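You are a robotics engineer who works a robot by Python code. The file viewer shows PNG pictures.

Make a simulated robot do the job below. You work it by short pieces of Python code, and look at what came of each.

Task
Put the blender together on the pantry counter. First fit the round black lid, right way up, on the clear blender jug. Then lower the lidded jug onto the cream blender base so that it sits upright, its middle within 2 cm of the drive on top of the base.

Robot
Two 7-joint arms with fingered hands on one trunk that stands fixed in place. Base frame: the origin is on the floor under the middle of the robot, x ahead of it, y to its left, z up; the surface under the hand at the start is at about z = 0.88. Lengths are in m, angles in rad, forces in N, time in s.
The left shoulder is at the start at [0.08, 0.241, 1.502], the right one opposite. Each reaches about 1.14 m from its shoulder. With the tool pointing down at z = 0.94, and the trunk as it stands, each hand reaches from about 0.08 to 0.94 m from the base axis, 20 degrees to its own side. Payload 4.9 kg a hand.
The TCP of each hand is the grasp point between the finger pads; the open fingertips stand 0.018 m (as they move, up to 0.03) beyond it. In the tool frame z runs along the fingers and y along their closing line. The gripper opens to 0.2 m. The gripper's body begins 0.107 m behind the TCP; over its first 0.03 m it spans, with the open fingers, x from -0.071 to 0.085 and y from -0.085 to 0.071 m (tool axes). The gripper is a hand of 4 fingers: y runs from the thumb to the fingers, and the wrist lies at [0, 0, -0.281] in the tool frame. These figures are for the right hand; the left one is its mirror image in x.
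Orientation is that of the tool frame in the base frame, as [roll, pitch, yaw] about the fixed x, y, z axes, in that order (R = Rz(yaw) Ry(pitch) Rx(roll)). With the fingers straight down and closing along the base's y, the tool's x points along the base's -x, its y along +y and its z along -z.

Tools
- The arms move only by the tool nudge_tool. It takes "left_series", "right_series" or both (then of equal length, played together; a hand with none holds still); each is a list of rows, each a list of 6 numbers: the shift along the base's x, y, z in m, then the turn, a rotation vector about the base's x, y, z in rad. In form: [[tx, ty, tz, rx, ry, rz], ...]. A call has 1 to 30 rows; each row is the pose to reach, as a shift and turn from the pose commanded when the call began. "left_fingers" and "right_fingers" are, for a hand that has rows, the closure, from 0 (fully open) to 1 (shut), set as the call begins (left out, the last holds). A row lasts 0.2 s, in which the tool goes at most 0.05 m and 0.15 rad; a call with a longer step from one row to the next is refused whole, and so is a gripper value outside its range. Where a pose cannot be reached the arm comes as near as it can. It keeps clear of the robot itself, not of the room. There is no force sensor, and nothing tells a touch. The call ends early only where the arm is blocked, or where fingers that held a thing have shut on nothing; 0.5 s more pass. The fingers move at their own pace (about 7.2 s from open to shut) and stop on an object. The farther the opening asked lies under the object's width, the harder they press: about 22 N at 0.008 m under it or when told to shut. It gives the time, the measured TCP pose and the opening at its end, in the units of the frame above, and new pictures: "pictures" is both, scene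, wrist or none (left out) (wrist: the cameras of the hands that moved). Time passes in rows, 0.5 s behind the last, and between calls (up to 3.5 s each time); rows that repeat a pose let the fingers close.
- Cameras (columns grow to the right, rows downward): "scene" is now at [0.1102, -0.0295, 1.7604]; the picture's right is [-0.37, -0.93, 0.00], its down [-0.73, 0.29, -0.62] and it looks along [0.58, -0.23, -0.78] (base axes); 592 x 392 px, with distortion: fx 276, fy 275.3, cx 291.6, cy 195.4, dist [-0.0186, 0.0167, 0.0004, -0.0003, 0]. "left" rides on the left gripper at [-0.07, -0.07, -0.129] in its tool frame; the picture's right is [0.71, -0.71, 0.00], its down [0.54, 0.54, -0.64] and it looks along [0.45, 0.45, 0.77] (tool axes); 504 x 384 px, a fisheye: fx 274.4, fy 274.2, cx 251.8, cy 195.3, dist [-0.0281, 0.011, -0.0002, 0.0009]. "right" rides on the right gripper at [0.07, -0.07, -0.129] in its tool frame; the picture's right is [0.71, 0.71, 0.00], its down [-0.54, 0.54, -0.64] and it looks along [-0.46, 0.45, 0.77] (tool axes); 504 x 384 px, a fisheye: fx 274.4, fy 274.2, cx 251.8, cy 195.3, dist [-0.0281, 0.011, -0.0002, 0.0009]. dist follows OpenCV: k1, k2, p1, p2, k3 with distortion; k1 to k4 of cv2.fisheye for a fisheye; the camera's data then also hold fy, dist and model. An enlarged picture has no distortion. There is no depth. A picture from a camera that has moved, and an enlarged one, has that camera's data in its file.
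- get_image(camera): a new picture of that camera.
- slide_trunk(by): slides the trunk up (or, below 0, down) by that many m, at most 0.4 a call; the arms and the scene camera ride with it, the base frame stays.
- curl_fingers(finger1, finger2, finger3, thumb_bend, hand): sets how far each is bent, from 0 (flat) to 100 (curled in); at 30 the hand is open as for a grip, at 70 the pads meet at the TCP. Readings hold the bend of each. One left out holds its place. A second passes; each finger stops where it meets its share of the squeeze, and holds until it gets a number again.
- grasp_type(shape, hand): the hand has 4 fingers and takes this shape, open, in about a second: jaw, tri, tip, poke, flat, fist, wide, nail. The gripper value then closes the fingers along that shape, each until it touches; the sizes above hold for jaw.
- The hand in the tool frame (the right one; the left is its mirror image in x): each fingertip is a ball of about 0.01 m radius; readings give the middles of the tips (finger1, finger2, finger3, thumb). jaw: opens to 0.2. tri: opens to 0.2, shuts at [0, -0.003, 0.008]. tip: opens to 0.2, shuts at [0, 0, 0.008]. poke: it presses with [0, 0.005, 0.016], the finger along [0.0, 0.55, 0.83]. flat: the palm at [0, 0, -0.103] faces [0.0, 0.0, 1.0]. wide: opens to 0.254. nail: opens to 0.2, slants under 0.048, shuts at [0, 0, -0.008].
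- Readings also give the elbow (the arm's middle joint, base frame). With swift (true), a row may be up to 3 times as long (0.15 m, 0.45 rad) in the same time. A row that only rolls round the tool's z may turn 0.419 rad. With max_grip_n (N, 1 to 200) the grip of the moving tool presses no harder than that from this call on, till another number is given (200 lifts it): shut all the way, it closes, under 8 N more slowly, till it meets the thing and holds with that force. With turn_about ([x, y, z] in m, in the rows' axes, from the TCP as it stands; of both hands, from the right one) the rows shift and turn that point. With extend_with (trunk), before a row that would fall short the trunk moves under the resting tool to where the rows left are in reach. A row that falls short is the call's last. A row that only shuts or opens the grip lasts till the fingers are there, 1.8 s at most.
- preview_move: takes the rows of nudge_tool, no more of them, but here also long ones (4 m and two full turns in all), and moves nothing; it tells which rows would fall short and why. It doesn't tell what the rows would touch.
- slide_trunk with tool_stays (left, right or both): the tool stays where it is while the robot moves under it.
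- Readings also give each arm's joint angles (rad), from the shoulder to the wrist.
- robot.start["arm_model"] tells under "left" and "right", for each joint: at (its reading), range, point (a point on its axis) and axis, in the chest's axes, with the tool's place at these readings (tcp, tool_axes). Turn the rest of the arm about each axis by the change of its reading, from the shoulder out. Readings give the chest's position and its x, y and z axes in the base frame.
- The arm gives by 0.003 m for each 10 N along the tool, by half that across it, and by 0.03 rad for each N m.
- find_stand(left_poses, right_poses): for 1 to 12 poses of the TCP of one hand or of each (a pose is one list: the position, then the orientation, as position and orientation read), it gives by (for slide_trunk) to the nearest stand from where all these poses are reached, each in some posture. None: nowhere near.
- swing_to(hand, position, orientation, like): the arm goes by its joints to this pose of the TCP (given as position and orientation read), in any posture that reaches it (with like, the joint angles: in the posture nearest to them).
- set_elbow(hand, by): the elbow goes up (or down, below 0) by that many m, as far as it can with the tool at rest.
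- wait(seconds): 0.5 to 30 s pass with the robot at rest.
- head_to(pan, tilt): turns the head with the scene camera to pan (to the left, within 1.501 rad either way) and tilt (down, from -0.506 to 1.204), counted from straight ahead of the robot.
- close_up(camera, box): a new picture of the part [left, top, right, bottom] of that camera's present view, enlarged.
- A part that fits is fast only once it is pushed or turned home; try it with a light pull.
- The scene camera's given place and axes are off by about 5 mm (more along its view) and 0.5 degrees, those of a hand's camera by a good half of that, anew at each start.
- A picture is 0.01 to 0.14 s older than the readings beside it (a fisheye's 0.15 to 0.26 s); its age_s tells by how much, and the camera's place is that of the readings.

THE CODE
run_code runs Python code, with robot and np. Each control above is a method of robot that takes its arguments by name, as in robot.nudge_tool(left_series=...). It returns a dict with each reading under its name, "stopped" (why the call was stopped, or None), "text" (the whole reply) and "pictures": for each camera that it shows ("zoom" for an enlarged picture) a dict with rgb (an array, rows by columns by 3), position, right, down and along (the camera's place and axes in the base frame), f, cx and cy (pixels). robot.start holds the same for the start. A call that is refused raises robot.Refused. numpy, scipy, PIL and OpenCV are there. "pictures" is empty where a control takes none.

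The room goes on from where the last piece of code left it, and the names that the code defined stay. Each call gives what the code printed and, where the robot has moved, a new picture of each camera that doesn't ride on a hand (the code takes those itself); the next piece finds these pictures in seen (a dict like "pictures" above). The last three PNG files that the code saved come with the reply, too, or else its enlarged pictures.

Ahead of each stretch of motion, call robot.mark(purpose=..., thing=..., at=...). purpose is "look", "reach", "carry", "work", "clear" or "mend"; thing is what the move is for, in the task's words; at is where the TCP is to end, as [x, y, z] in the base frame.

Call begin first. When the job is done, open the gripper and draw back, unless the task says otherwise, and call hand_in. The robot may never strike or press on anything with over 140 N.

Request:
begin()

```text
The code runs in /workdir/runs/start0.
t: 0.0
left_position: [0.6471, 0.2003, 1.2489]
left_orientation: [3.141, -0.001, 3.141]
left_grip_width: 0.1999
left_shape: jaw
left_bend: [30.0, 30.0, 30.0, 30.0]
left_fingertips: [[-0.1101, -0.0001, 0.0079], [-0.0002, 0.1101, 0.0078], [0.11, -0.0003, 0.0079], [-0.0007, -0.1096, 0.0084]]
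left_joint angles: [0.833, 1.538, -1.477, 1.915, -1.573, 1.67, -0.49]
left_elbow: [0.4123, 0.5449, 1.4886]
right_position: [0.5666, -0.3728, 1.2547]
right_orientation: [3.141, -0.002, 3.141]
right_grip_width: 0.1999
right_shape: jaw
right_bend: [30.0, 30.0, 30.0, 30.0]
right_fingertips: [[0.1091, 0.0006, 0.0075], [-0.0007, 0.1088, 0.0079], [-0.1087, -0.0003, 0.0087], [-0.0001, -0.1102, 0.0085]]
right_joint angles: [1.21, 2.086, -1.843, 2.105, -1.223, 1.1, 2.311]
right_elbow: [0.2562, -0.5955, 1.7126]
trunk travel left (down, up): [-0.52, 0.32]
chest position: [0.006, -0.0016, 1.5024]
chest axes: [[1.0, -0.0002, -0.0044], [0.0002, 1.0, 0.0005], [0.0044, -0.0005, 1.0]]
head pan, tilt: [-0.375, 0.895]
at 0 s; pictures: scene
```

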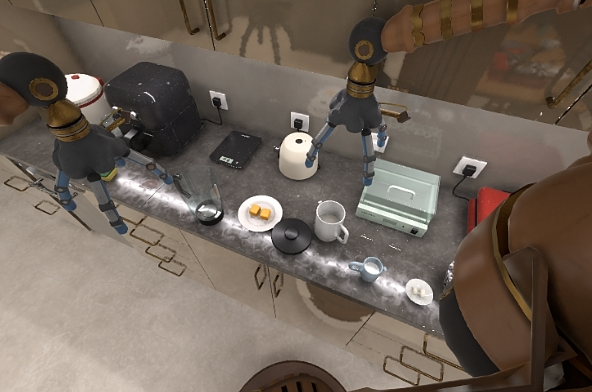

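```python
from PIL import Image
import cv2, json
print(robot.start.keys())
p=robot.start['pictures']['scene']
print({k:(v if k!='rgb' else v.shape) for k,v in p.items()})
print(robot.start['arm_model'])
def save(rgb,name,s=1):
    im=Image.fromarray(np.asarray(rgb).astype(np.uint8))
    if s!=1: im=im.resize((int(im.width*s),int(im.height*s)),Image.LANCZOS)
    im.save(name)
save(p['rgb'],'s0.png',2.5)
z1=robot.close_up(camera='scene',box=[160,150,260,240])
z2=robot.close_up(camera='scene',box=[250,110,350,200])
print({k:(v if k!='rgb' else v.shape) for k,v in z1['pictures']['zoom'].items()})
save(z1['pictures']['zoom']['rgb'],'z1.png',1.5)
save(z2['pictures']['zoom']['rgb'],'z2.png',1.5)
```

```text
dict_keys(['stopped', 'text', 't', 'left_position', 'left_orientation', 'left_grip_width', 'left_shape', 'left_bend', 'left_fingertips', 'left_joint angles', 'left_elbow', 'right_position', 'right_orientation', 'right_grip_width', 'right_shape', 'right_bend', 'right_fingertips', 'right_joint angles', 'right_elbow', 'trunk travel left (down, up)', 'chest position', 'chest axes', 'head pan, tilt', 'pictures', 'arm_model'])
{'position': array([ 0.1102, -0.0295,  1.7604]), 'right': array([-0.366 , -0.9306,  0.0011]), 'down': array([-0.7294,  0.2861, -0.6214]), 'along': array([ 0.578 , -0.2282, -0.7835]), 'f': 276.0, 'cx': 291.6, 'cy': 195.4, 'fy': 275.3, 'dist': array([-0.0186,  0.0167,  0.0004, -0.0003,  0.    ]), 'model': 'radial', 'age_s': 0.032, 'rgb': (392, 592, 3)}
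{'left': {'at': [0.832, 1.53781, -1.47585, 1.91463, -1.57237, 1.66941, -0.49009], 'range': [[-1.8675, 1.8675], [-1.15192, 2.16421], [-2.56563, 2.56563], [0.03491, 2.56563], [-2.86234, 2.86234], [-2.00713, 2.00713], [-3.00197, 3.00197]], 'point': [[0.073, 0.2418, 0.1106], [0.0735, 0.2418, 0.0003], [0.1638, 0.3409, -0.0037], [0.405, 0.5445, -0.0092], [0.5033, 0.448, 0.0045], [0.6346, 0.2016, 0.0334], [0.6351, 0.2015, -0.0366]], 'axis': [[-0.0044, 0.0005, 1.0], [0.7393, -0.6734, 0.0036], [-0.6732, -0.7389, 0.0305], [0.0523, -0.0887, -0.9947], [-0.4676, 0.878, -0.1028], [0.8823, 0.4706, 0.0061], [-0.0074, 0.001, 1.0]], 'slides': [False, False, False, False, False, False, False], 'tcp': [0.6367, 0.2013, -0.2473], 'tool_axes': [[-1.0, 0.0002, -0.0074], [0.0002, 1.0, -0.001], [0.0074, -0.001, -1.0]]}, 'right': {'at': [1.20882, 2.08619, -1.84377, 2.10469, -1.22417, 1.09868, 2.31134], 'range': [[-1.8675, 1.8675], [-1.15192, 2.16421], [-2.56563, 2.56563], [0.03491, 2.56563], [-2.86234, 2.86234], [-2.00713, 2.00713], [-3.00197, 3.00197]], 'point': [[0.073, -0.2401, 0.1109], [0.0735, -0.2401, 0.0006], [0.1145, -0.3493, 0.067], [0.2495, -0.5949, 0.2123], [0.3677, -0.5401, 0.1656], [0.5533, -0.3715, 0.0392], [0.5538, -0.3716, -0.0308]], 'axis': [[0.0044, -0.0005, -1.0], [-0.9352, -0.3541, -0.0039], [0.3059, -0.8135, 0.4946], [0.0804, 0.5398, 0.838], [0.661, 0.6004, -0.4502], [-0.6744, 0.7384, -0.0055], [0.0075, -0.0007, -1.0]], 'slides': [False, False, False, False, False, False, False], 'tcp': [0.5554, -0.3717, -0.2415], 'tool_axes': [[-1.0, 0.0003, -0.0075], [0.0003, 1.0, -0.0007], [0.0075, -0.0007, -1.0]]}}
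{'position': array([ 0.1102, -0.0295,  1.7604]), 'right': array([-0.366 , -0.9306,  0.0011]), 'down': array([-0.7294,  0.2861, -0.6214]), 'along': array([ 0.578 , -0.2282, -0.7835]), 'f': 1197.1, 'cx': 651.0, 'cy': 198.1, 'age_s': 0.032, 'rgb': (393, 592, 3)}
at 0 s; pictures: s0.png, z1.png, z2.png
```

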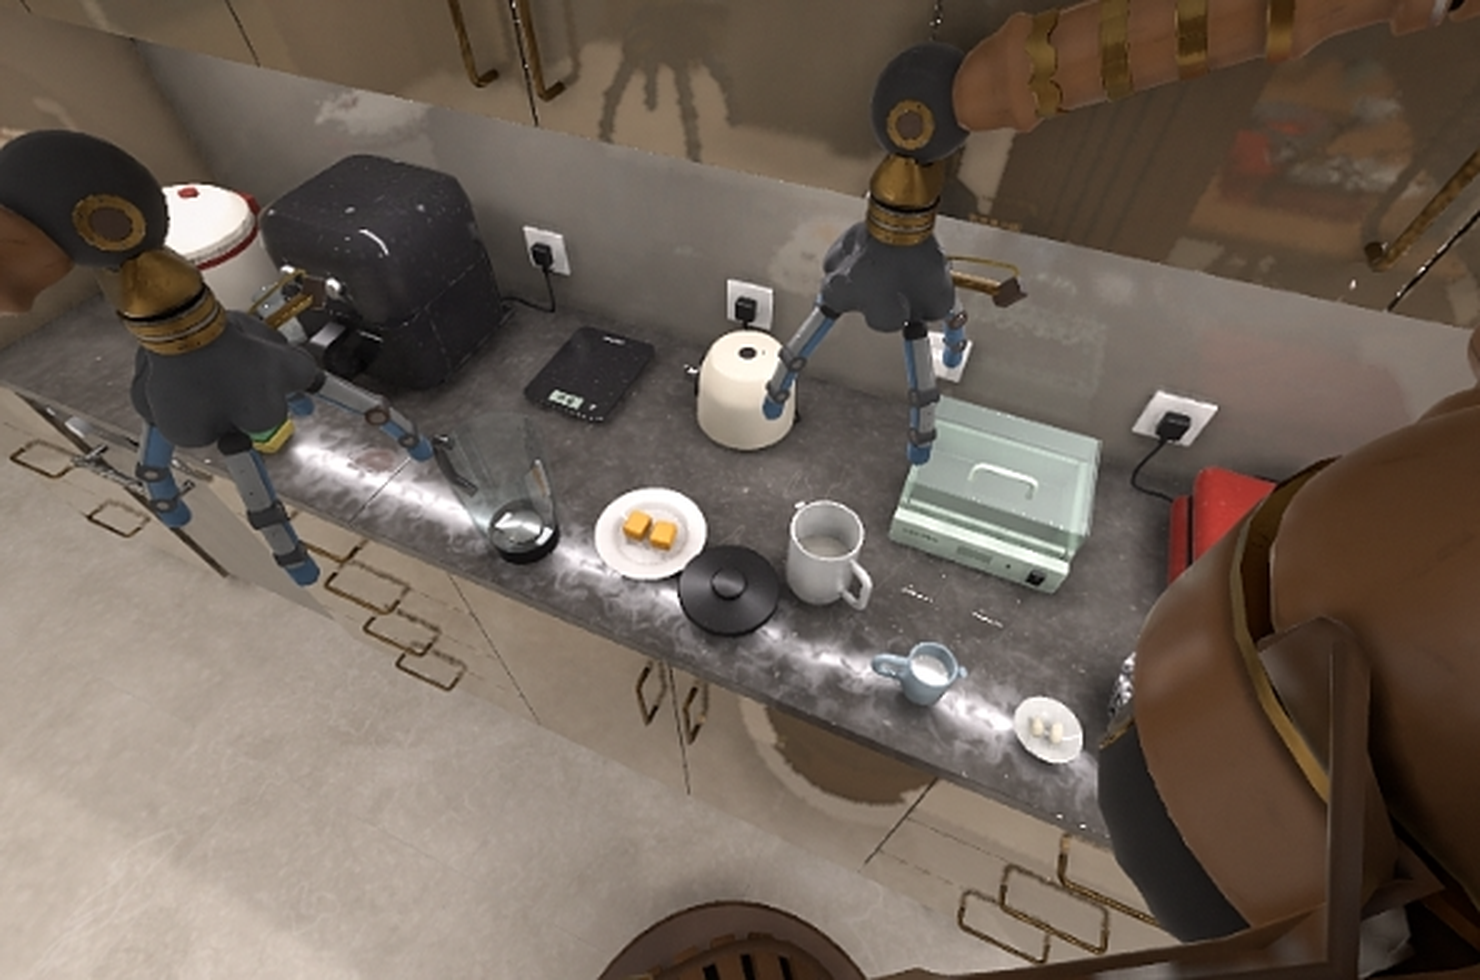

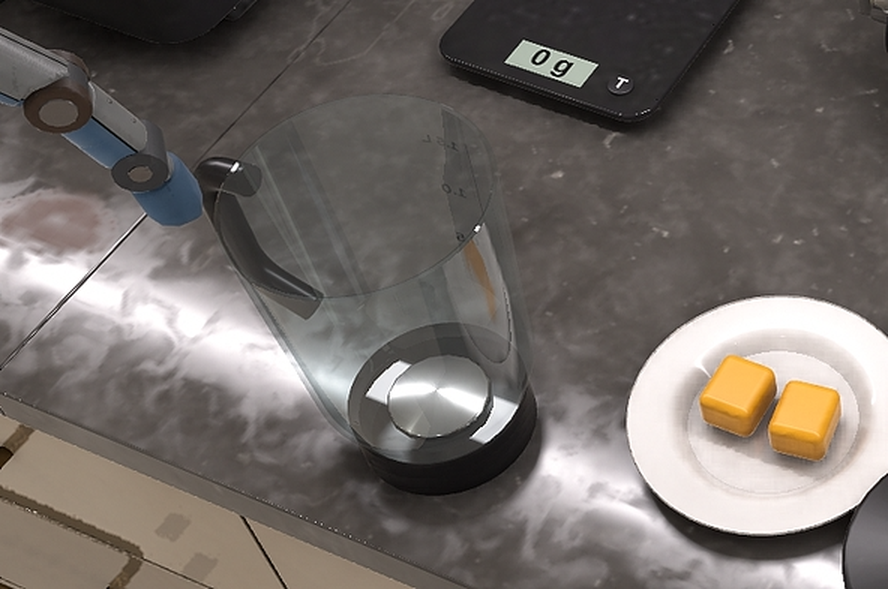

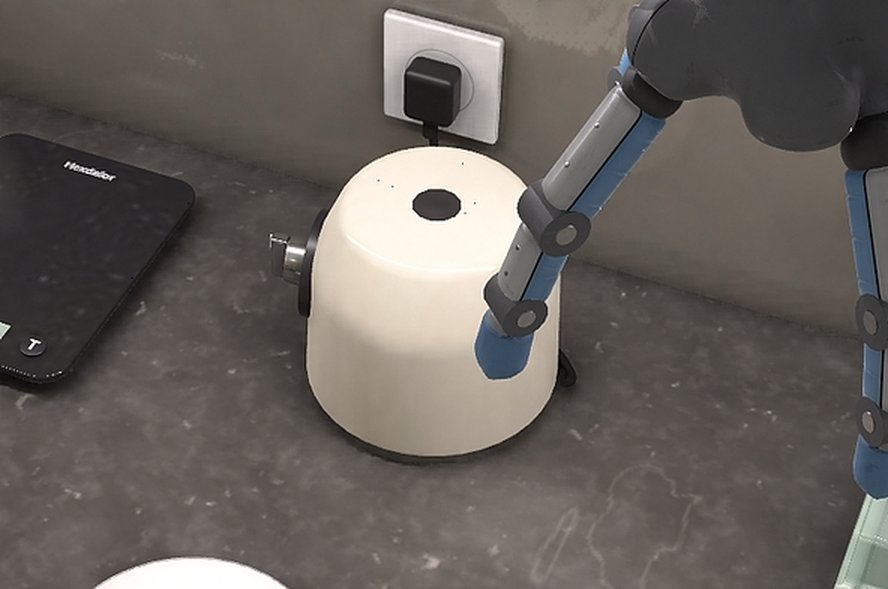

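```python
z3=robot.close_up(camera='scene',box=[260,205,325,265])
save(z3['pictures']['zoom']['rgb'],'z3.png',2)
L0=robot.get_image(camera='left'); R0=robot.get_image(camera='right')
print(L0['pictures'].keys())
for r,k in((L0,'left'),(R0,'right')):
    print({a:(v if a!='rgb' else v.shape) for a,v in r['pictures'][k].items()})
    save(r['pictures'][k]['rgb'],k+'0.png',2.5)
```

```text
dict_keys(['left'])
{'position': array([0.7168, 0.1307, 1.3783]), 'right': array([-0.7065, -0.7077,  0.0011]), 'down': array([-0.5419,  0.5419,  0.6424]), 'along': array([-0.4552,  0.4533, -0.7664]), 'f': 274.4, 'cx': 251.8, 'cy': 195.3, 'fy': 274.2, 'dist': array([-0.0281,  0.011 , -0.0002,  0.0009]), 'model': 'fisheye', 'age_s': 0.169, 'rgb': (384, 504, 3)}
{'position': array([ 0.4974, -0.4434,  1.3836]), 'right': array([-0.708 ,  0.7062,  0.0019]), 'down': array([0.5416, 0.5413, 0.6431]), 'along': array([ 0.4531,  0.4563, -0.7658]), 'f': 274.4, 'cx': 251.8, 'cy': 195.3, 'fy': 274.2, 'dist': array([-0.0281,  0.011 , -0.0002,  0.0009]), 'model': 'fisheye', 'age_s': 0.163, 'rgb': (384, 504, 3)}
at 0 s; pictures: z3.png, left0.png, right0.png
```

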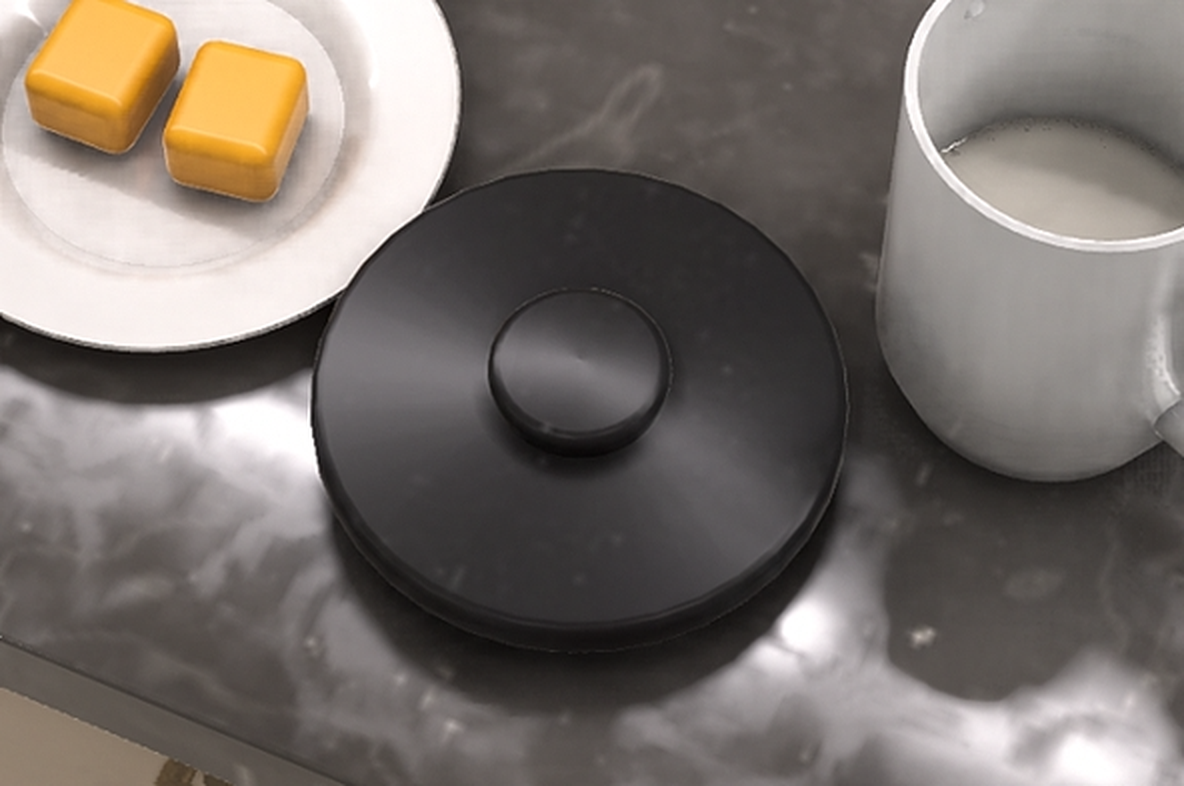

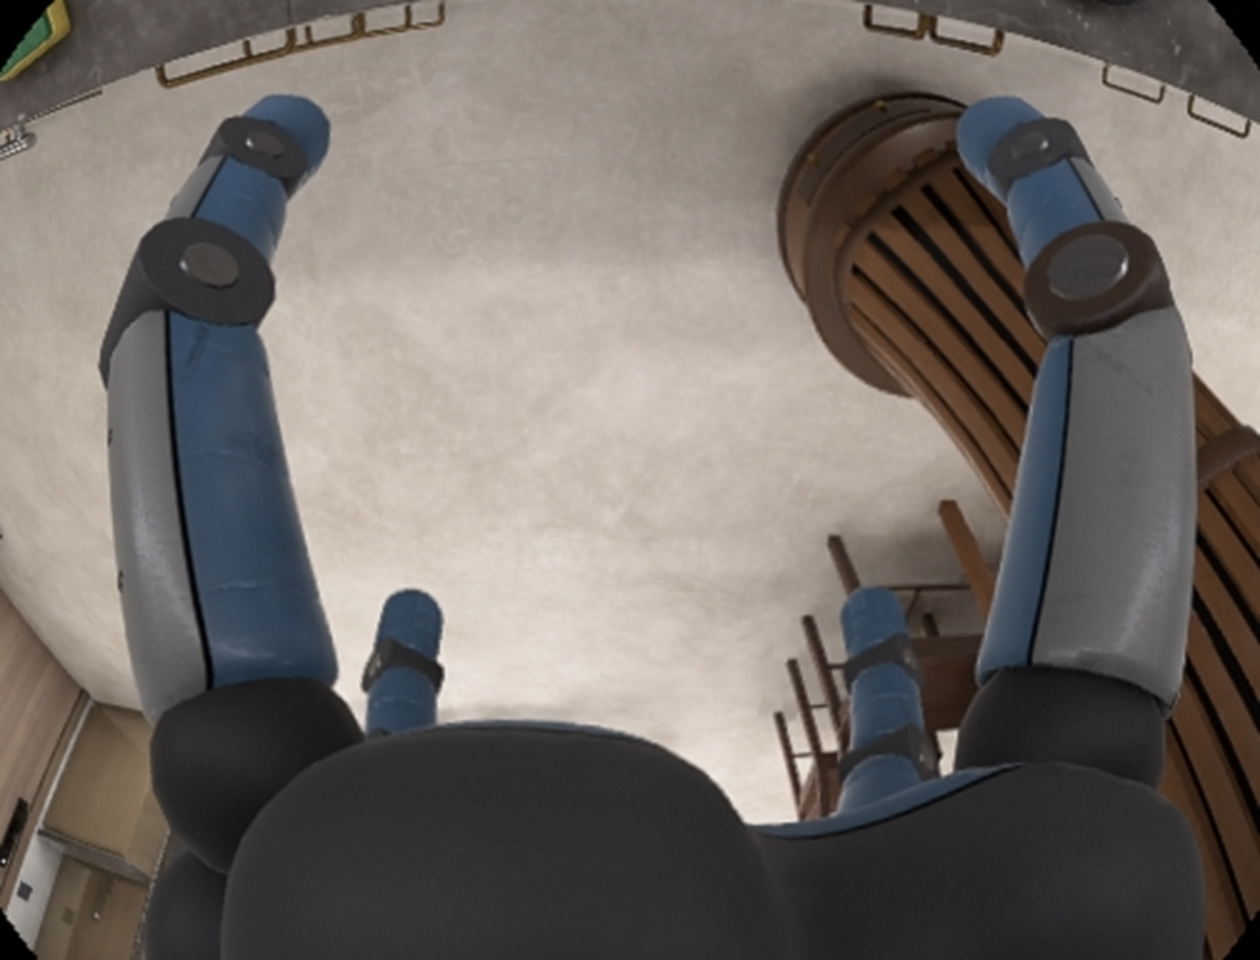

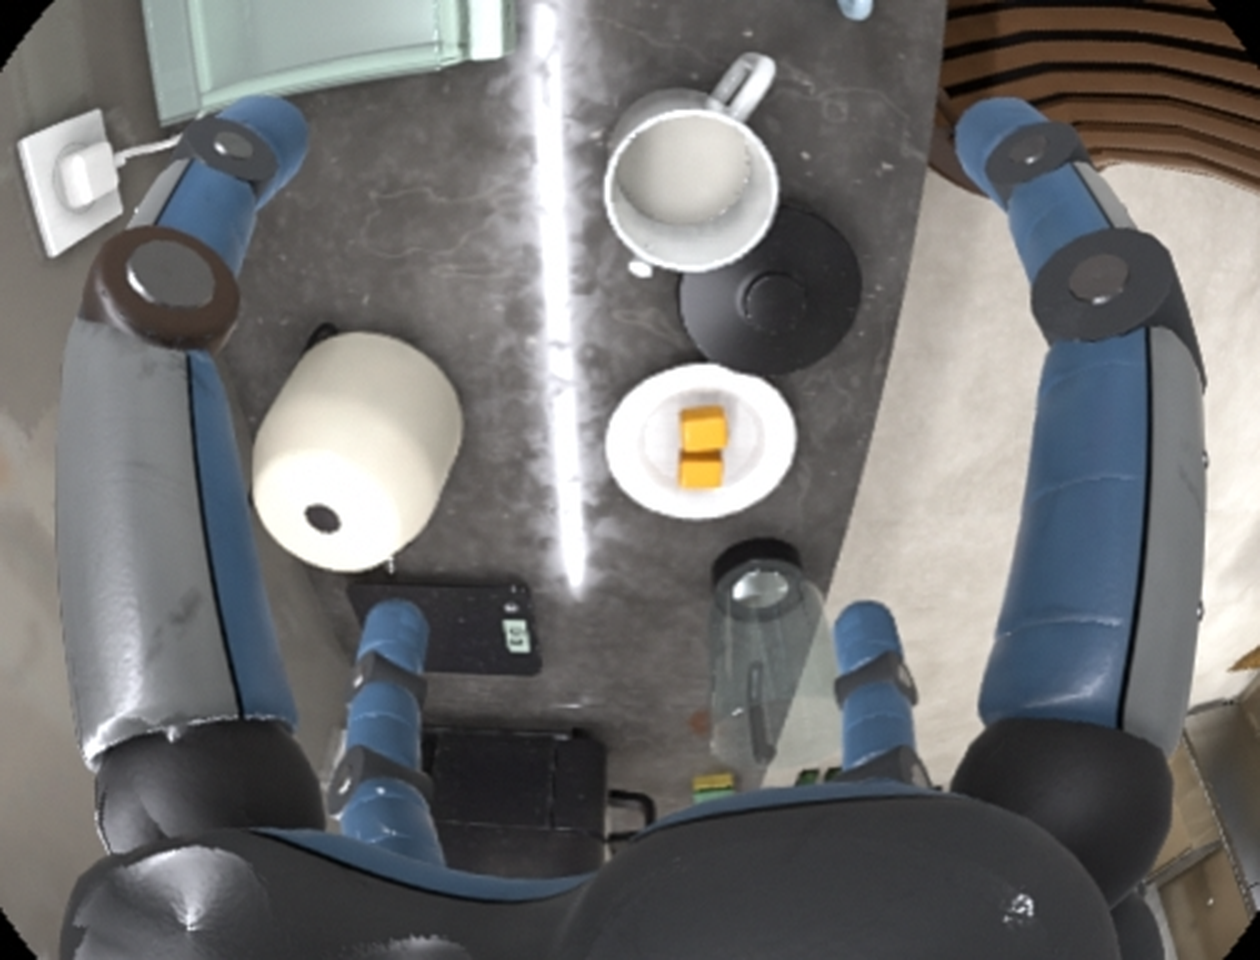

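```python
def ray(c,u,v):
    f=c['f']; fy=c.get('fy',f)
    m=c.get('model')
    if m=='fisheye':
        K=np.array([[f,0,c['cx']],[0,fy,c['cy']],[0,0,1.]])
        x,y=cv2.fisheye.undistortPoints(np.array([[[u,v]]],float),K,np.array(c['dist'],float))[0,0]
    elif m=='radial':
        K=np.array([[f,0,c['cx']],[0,fy,c['cy']],[0,0,1.]])
        x,y=cv2.undistortPoints(np.array([[[u,v]]],float),K,np.array(c['dist'],float))[0,0]
    else:
        x,y=(u-c['cx'])/f,(v-c['cy'])/fy
    d=x*np.array(c['right'])+y*np.array(c['down'])+np.array(c['along'])
    return np.array(c['position'],float),d/np.linalg.norm(d)
def proj(c,P):
    P=np.atleast_2d(P)-np.array(c['position'])
    Q=np.stack([P@c['right'],P@c['down'],P@c['along']],1)
    f=c['f']; fy=c.get('fy',f); m=c.get('model')
    if m=='fisheye':
        r=np.hypot(Q[:,0],Q[:,1]); th=np.arctan2(r,Q[:,2]); k=c['dist']
        td=th*(1+k[0]*th**2+k[1]*th**4+k[2]*th**6+k[3]*th**8)
        x=Q[:,0]/r*td; y=Q[:,1]/r*td
    else:
        x=Q[:,0]/Q[:,2]; y=Q[:,1]/Q[:,2]
        if m=='radial':
            k1,k2,p1,p2,k3=c['dist']; r2=x*x+y*y; s=1+k1*r2+k2*r2**2+k3*r2**3
            x,y=x*s+2*p1*x*y+p2*(r2+2*x*x), y*s+p1*(r2+2*y*y)+2*p2*x*y
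    return np.stack([f*x+c['cx'],fy*y+c['cy']],1)
def onz(c,u,v,z):
    o,d=ray(c,u,v); return o+d*(z-o[2])/d[2]
def tri(*rs):
    A=np.zeros((3,3));b=np.zeros(3)
    for o,d in rs:
        M=np.eye(3)-np.outer(d,d);A+=M;b+=M@o
    P=np.linalg.solve(A,b)
    return P,[np.linalg.norm(np.cross(P-o,d)) for o,d in rs]
def zoom(cam,box,name,s=2):
    z=robot.close_up(camera=cam,box=box)['pictures']['zoom']
    save(z['rgb'],name,s); return z
rl=zoom('right',[262,75,355,155],'rl.png')
rb=zoom('right',[90,120,200,240],'rb.png')
rj=zoom('right',[260,205,350,325],'rj.png')
for z in (rl,rb,rj): print({a:(v if a!='rgb' else v.shape) for a,v in z.items()})
```

```text
{'position': array([ 0.4974, -0.4434,  1.3836]), 'right': array([-0.708 ,  0.7062,  0.0019]), 'down': array([0.5416, 0.5413, 0.6431]), 'along': array([ 0.4531,  0.4563, -0.7658]), 'f': 1288.3, 'cx': -48.7, 'cy': 669.6, 'age_s': 0.163, 'rgb': (504, 504, 3)}
{'position': array([ 0.4974, -0.4434,  1.3836]), 'right': array([-0.708 ,  0.7062,  0.0019]), 'down': array([0.5416, 0.5413, 0.6431]), 'along': array([ 0.4531,  0.4563, -0.7658]), 'f': 978.9, 'cx': 687.7, 'cy': 318.5, 'age_s': 0.163, 'rgb': (504, 504, 3)}
{'position': array([ 0.4974, -0.4434,  1.3836]), 'right': array([-0.708 ,  0.7062,  0.0019]), 'down': array([0.5416, 0.5413, 0.6431]), 'along': array([ 0.4531,  0.4563, -0.7658]), 'f': 991.9, 'cx': 33.1, 'cy': -35.2, 'age_s': 0.163, 'rgb': (504, 504, 3)}
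at 0 s; pictures: rl.png, rb.png, rj.png
```

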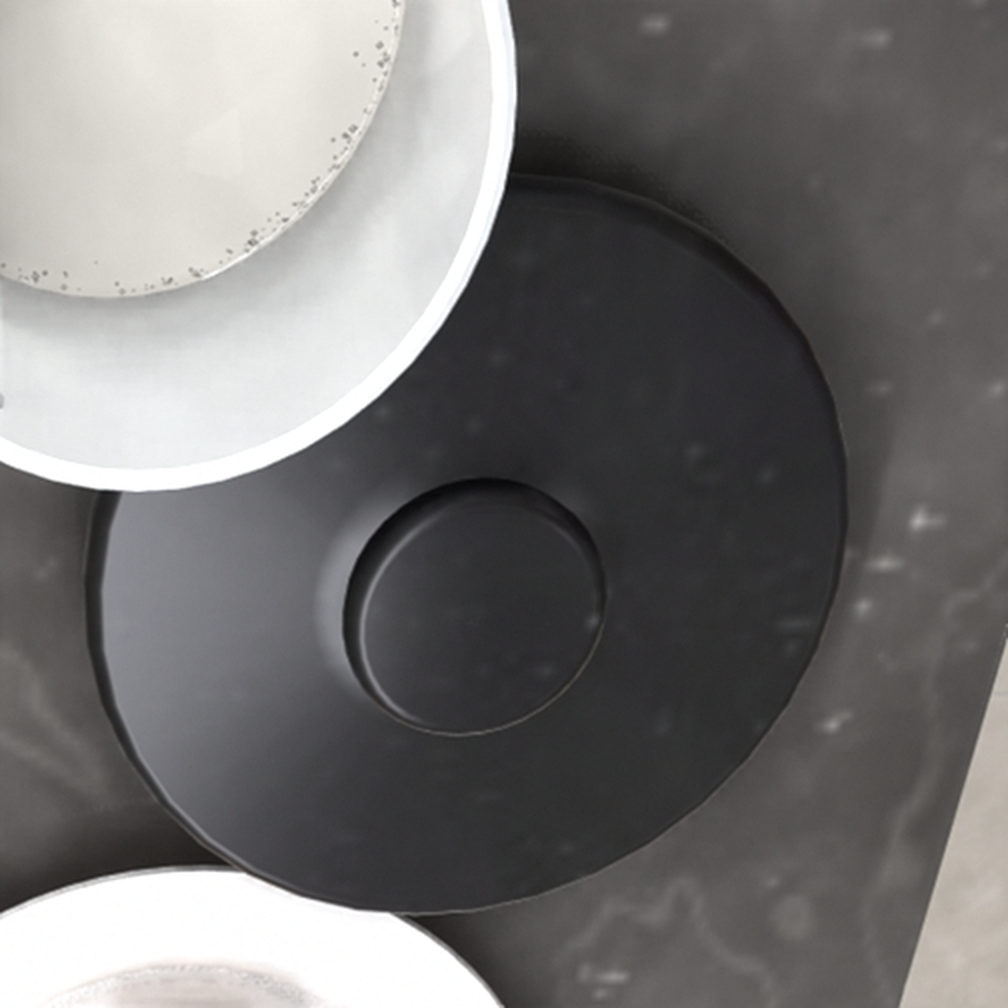

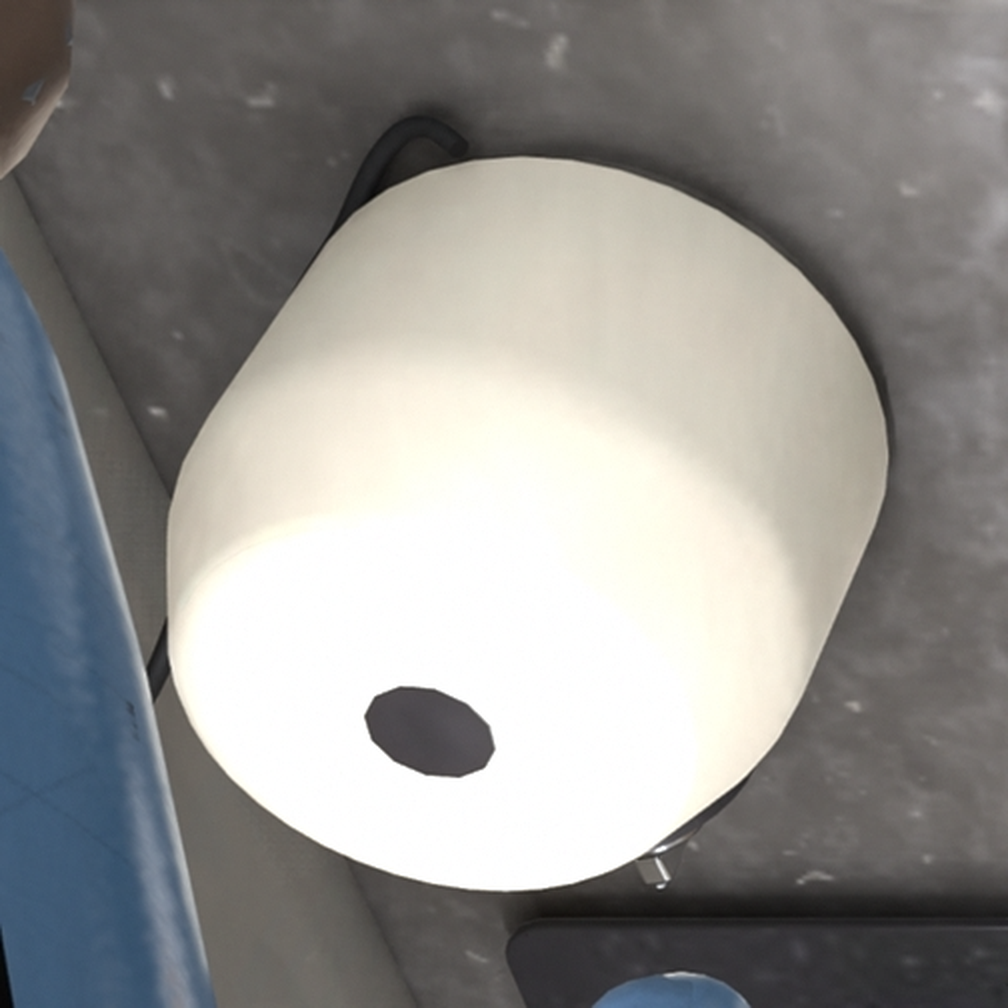

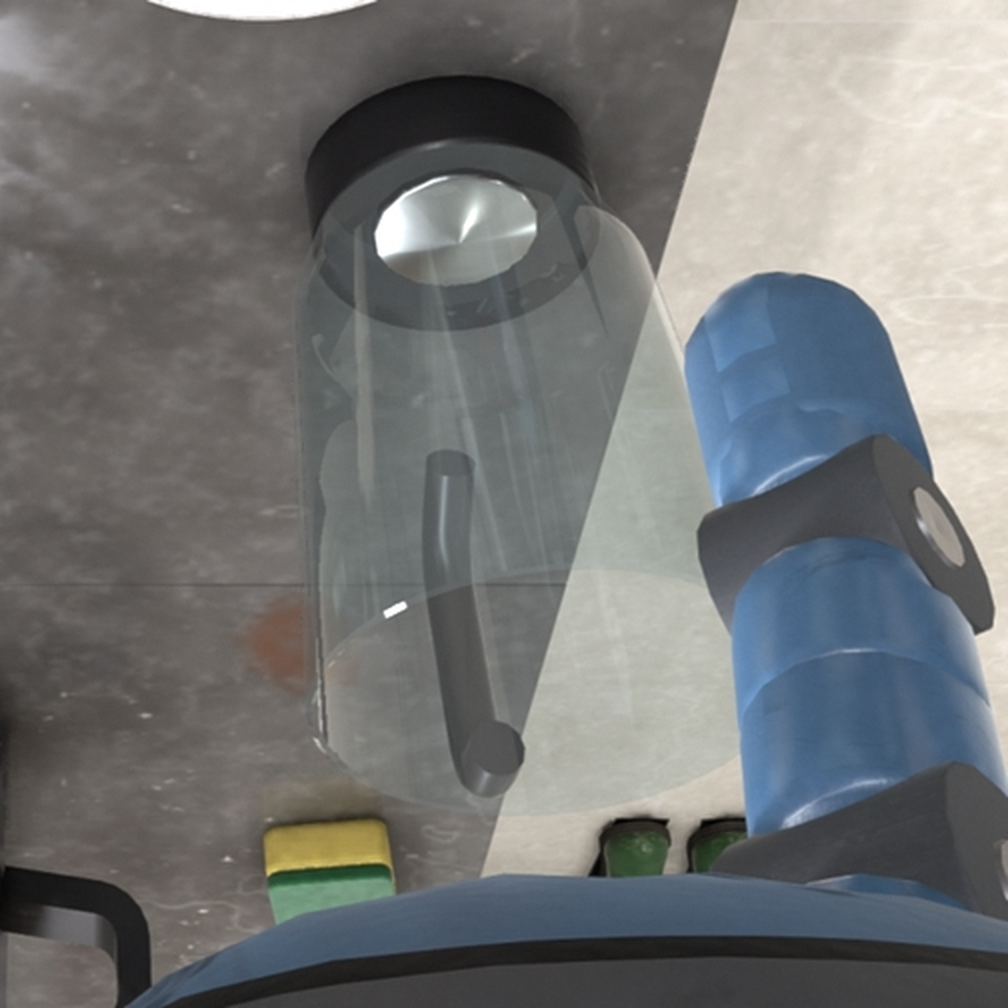

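```python
Z1=z1['pictures']['zoom'];Z2=z2['pictures']['zoom'];Z3=z3['pictures']['zoom']
S0=robot.start['pictures']['scene']; RC0=R0['pictures']['right']
def rs(c,u,v,s): return ray(c,(u+.5)/s-.5,(v+.5)/s-.5)
print('drive',tri(rs(Z2,436,204.5,1.5),rs(rb,430,731,2)))
print('knob',tri(rs(Z3,580,358,2),rs(rl,484,619,2)))
print('hub',tri(rs(Z1,439,393,1.5),rs(rj,459,240,2)))
print('handle low',tri(rs(Z1,312,303,1.5),rs(rj,451,464,2)))
print('handle top',tri(rs(Z1,252,180,1.5),rs(rj,496,748,2)))
sj=zoom('scene',[168,158,236,230],'sj.png',2.5)
print({a:(v if a!='rgb' else v.shape) for a,v in sj.items()})
```

```text
drive (array([ 0.90317448, -0.374021  ,  1.02233858]), [np.float64(0.0018559750019549628), np.float64(0.0018559750019553824)])
knob (array([ 0.57018266, -0.21436757,  0.92233911]), [np.float64(0.004031713872780097), np.float64(0.004031713872779927)])
hub (array([0.7800039 , 0.03821358, 0.91431184]), [np.float64(0.0016983938816649484), np.float64(0.0016983938816651015)])
handle low (array([0.83239928, 0.08961267, 0.95829608]), [np.float64(0.0027784349329591884), np.float64(0.0027784349329590258)])
handle top (array([0.83413734, 0.09109343, 1.0631271 ]), [np.float64(0.001085046919431649), np.float64(0.0010850469194316316)])
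{'position': array([ 0.1102, -0.0295,  1.7604]), 'right': array([-0.366 , -0.9306,  0.0011]), 'down': array([-0.7294,  0.2861, -0.6214]), 'along': array([ 0.578 , -0.2282, -0.7835]), 'f': 1496.0, 'cx': 782.7, 'cy': 204.0, 'age_s': 0.032, 'rgb': (393, 592, 3)}
at 0 s; pictures: sj.png
```

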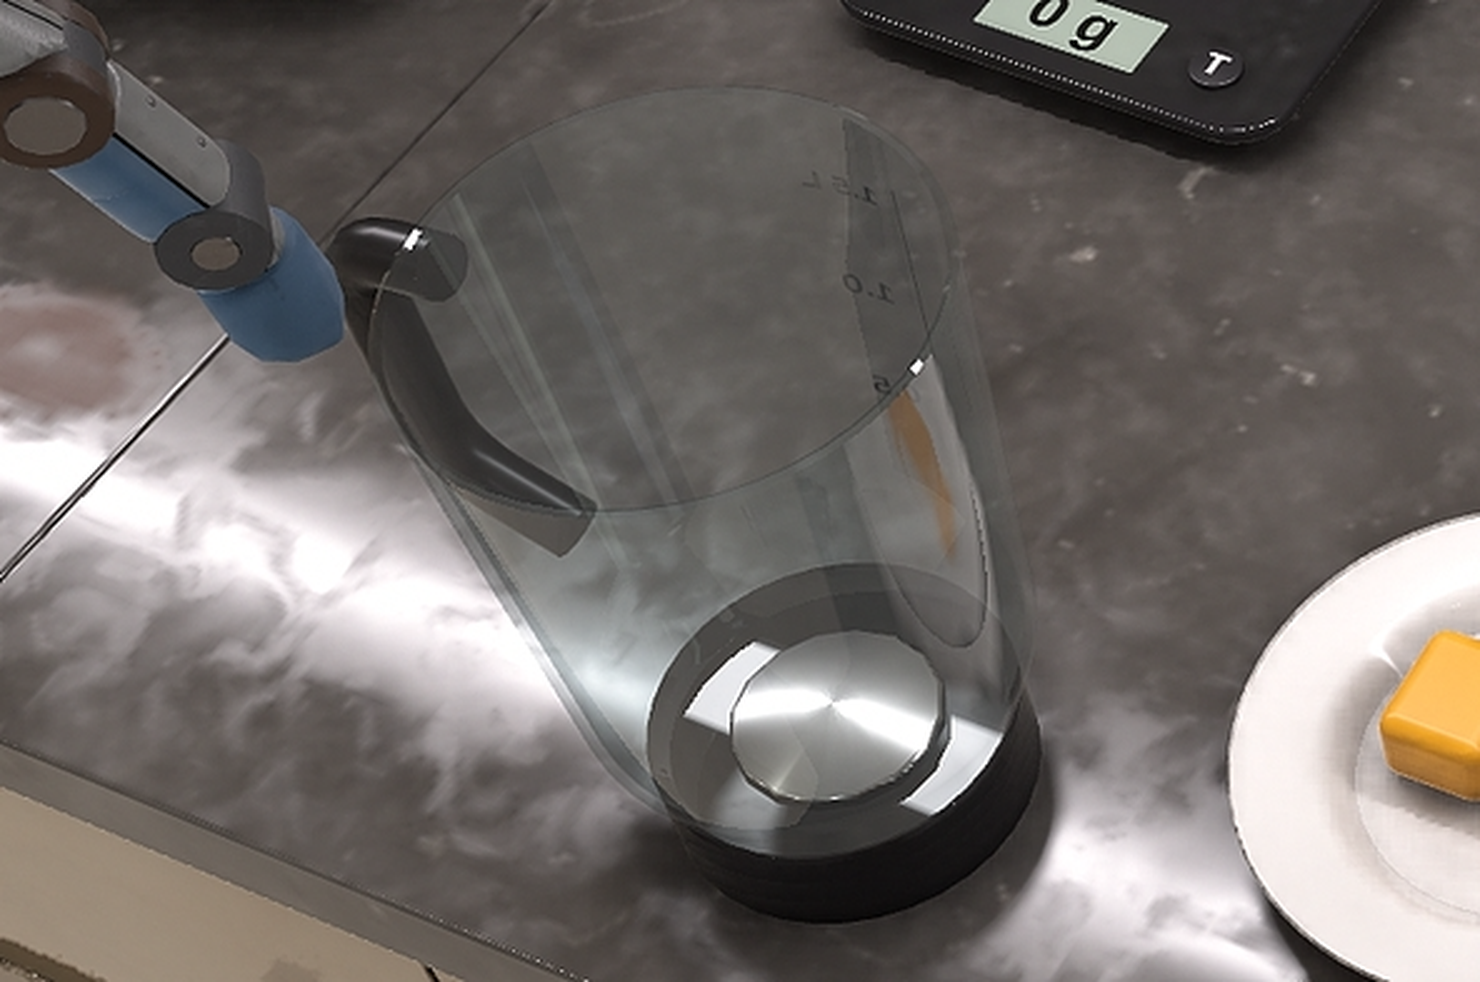

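```python
from scipy.optimize import least_squares
from scipy.spatial.transform import Rotation as Rot
def circ_at(c,pts,s,z):
    P=np.array([onz(c,(u+.5)/s-.5,(v+.5)/s-.5,z)[:2] for u,v in pts])
    r=least_squares(lambda q:np.hypot(*(P-q[:2]).T)-q[2],[*P.mean(0),.05])
    return np.round(r.x,4),round(float(np.std(r.fun)),4)
rim_s=[(411,240),(470,170),(560,120),(650,93),(740,86),(840,105),(905,152),(945,220),(950,290),(918,367),(850,430),(770,475),(680,504),(600,512),(520,503),(440,470),(385,400),(378,320)]
rim_r=[(395,609),(350,640),(318,690),(322,748),(400,795),(490,815),(600,808),(700,777),(690,578),(600,568),(520,574),(450,590)]
for z in (1.06,1.07,1.08,1.09,1.10):
    print(z,circ_at(sj,rim_s,2.5,z),circ_at(rj,rim_r,2,z))
col_s=[(690,865),(740,903),(830,922),(920,905),(990,860),(1035,795),(1042,755)]
col_r=[(308,165),(335,122),(385,90),(455,75),(520,85),(565,115),(582,145)]
for z in (.87,.88,.89):
    print('col',z,circ_at(sj,col_s,2.5,z),circ_at(rj,col_r,2,z))
lid_s=[(313,390),(340,295),(420,212),(500,178),(590,168),(680,188),(770,245),(830,330),(846,400),(820,490),(750,568),(660,612),(570,622),(470,600),(380,545),(330,470)]
lid_r=[(103,560),(105,660),(140,760),(210,850),(310,900),(430,913),(560,890),(700,808),(795,690),(843,560),(835,440),(780,320),(690,240),(590,200)]
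for z in (.895,.905,.915):
    print('lid',z,circ_at(Z3,lid_s,2,z),circ_at(rl,lid_r,2,z))
kn_s=[(492,355),(515,312),(580,288),(640,308),(668,360),(645,410),(580,434),(520,412)]
kn_r=[(362,630),(390,555),(450,508),(520,500),(580,535),(604,600),(570,680),(500,728),(430,730),(380,695)]
for z in (.915,.925,.935):
    print('knob',z,circ_at(Z3,kn_s,2,z),circ_at(rl,kn_r,2,z))
```

```text
1.06 (array([0.8111, 0.0419, 0.0712]), 0.0007) (array([0.8052, 0.0833, 0.0755]), 0.0007)
1.07 (array([0.8011, 0.0409, 0.0702]), 0.0006) (array([0.7957, 0.0671, 0.0732]), 0.0007)
1.08 (array([0.7911, 0.0399, 0.0691]), 0.0006) (array([0.7862, 0.0508, 0.0709]), 0.0007)
1.09 (array([0.7811, 0.0389, 0.0681]), 0.0006) (array([0.7767, 0.0345, 0.0685]), 0.0007)
1.1 (array([0.771 , 0.0379, 0.0671]), 0.0006) (array([0.7672, 0.0182, 0.0662]), 0.0007)
col 0.87 (array([0.7947, 0.0403, 0.0527]), 0.0005) (array([0.7856, 0.0482, 0.0518]), 0.0002)
col 0.88 (array([0.787 , 0.0395, 0.0521]), 0.0005) (array([0.78  , 0.0387, 0.0508]), 0.0002)
col 0.89 (array([0.7793, 0.0387, 0.0515]), 0.0005) (array([0.7744, 0.0291, 0.0497]), 0.0002)
lid 0.895 (array([ 0.5815, -0.2151,  0.0723]), 0.0007) (array([ 0.5696, -0.2106,  0.0737]), 0.0006)
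lid 0.905 (array([ 0.576 , -0.213 ,  0.0714]), 0.0007) (array([ 0.5681, -0.2154,  0.0722]), 0.0006)
lid 0.915 (array([ 0.5706, -0.2108,  0.0706]), 0.0007) (array([ 0.5666, -0.2202,  0.0706]), 0.0006)
knob 0.915 (array([ 0.5778, -0.2143,  0.0233]), 0.0004) (array([ 0.5683, -0.2136,  0.0235]), 0.0004)
knob 0.925 (array([ 0.5723, -0.2121,  0.023 ]), 0.0004) (array([ 0.5668, -0.2185,  0.023 ]), 0.0004)
knob 0.935 (array([ 0.5668, -0.2099,  0.0227]), 0.0004) (array([ 0.5652, -0.2234,  0.0225]), 0.0004)
at 0 s; pictures: none, as the robot has not moved
```

```python
for n,(u,v) in dict(edge1=(400,553),edge2=(1000,798),wall1=(600,330),wall2=(870,395),wall3=(1130,465)).items():
    print(n,onz(S0,u/2.5,v/2.5,.88))
for n,(u,v) in dict(edge1=(945,20),edge2=(900,330),edge3=(835,570)).items():
    print(n,onz(RC0,u/2.5,v/2.5,.88))
print('wall r',onz(rb,10/2,180/2,.88),onz(rb,170/2,490/2,.88),onz(rb,355/2,870/2,.88),onz(rb,415/2,1000/2,.88))
c1=zoom('scene',[150,0,330,110],'c1.png',2.5)
c2=zoom('scene',[380,0,592,150],'c2.png',2.5)
c3=zoom('scene',[0,0,200,130],'c3.png',2.5)
```

```text
edge1 [0.82562399 0.2252073  0.88      ]
edge2 [ 0.19646952 -0.41540562  0.88      ]
wall1 [ 1.23043445 -0.19444126  0.88      ]
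wall2 [ 0.86914804 -0.60601611  0.88      ]
wall3 [ 0.56038214 -0.93317174  0.88      ]
edge1 [ 0.31877242 -0.29613887  0.88      ]
edge2 [ 0.50580483 -0.10475679  0.88      ]
edge3 [0.71764808 0.10262896 0.88      ]
wall r [ 0.9478565  -0.53265594  0.88      ] [ 1.02143857 -0.45522573  0.88      ] [ 1.14422499 -0.33202776  0.88      ] [ 1.19803646 -0.27988446  0.88      ]
at 0 s; pictures: c1.png, c2.png, c3.png
```

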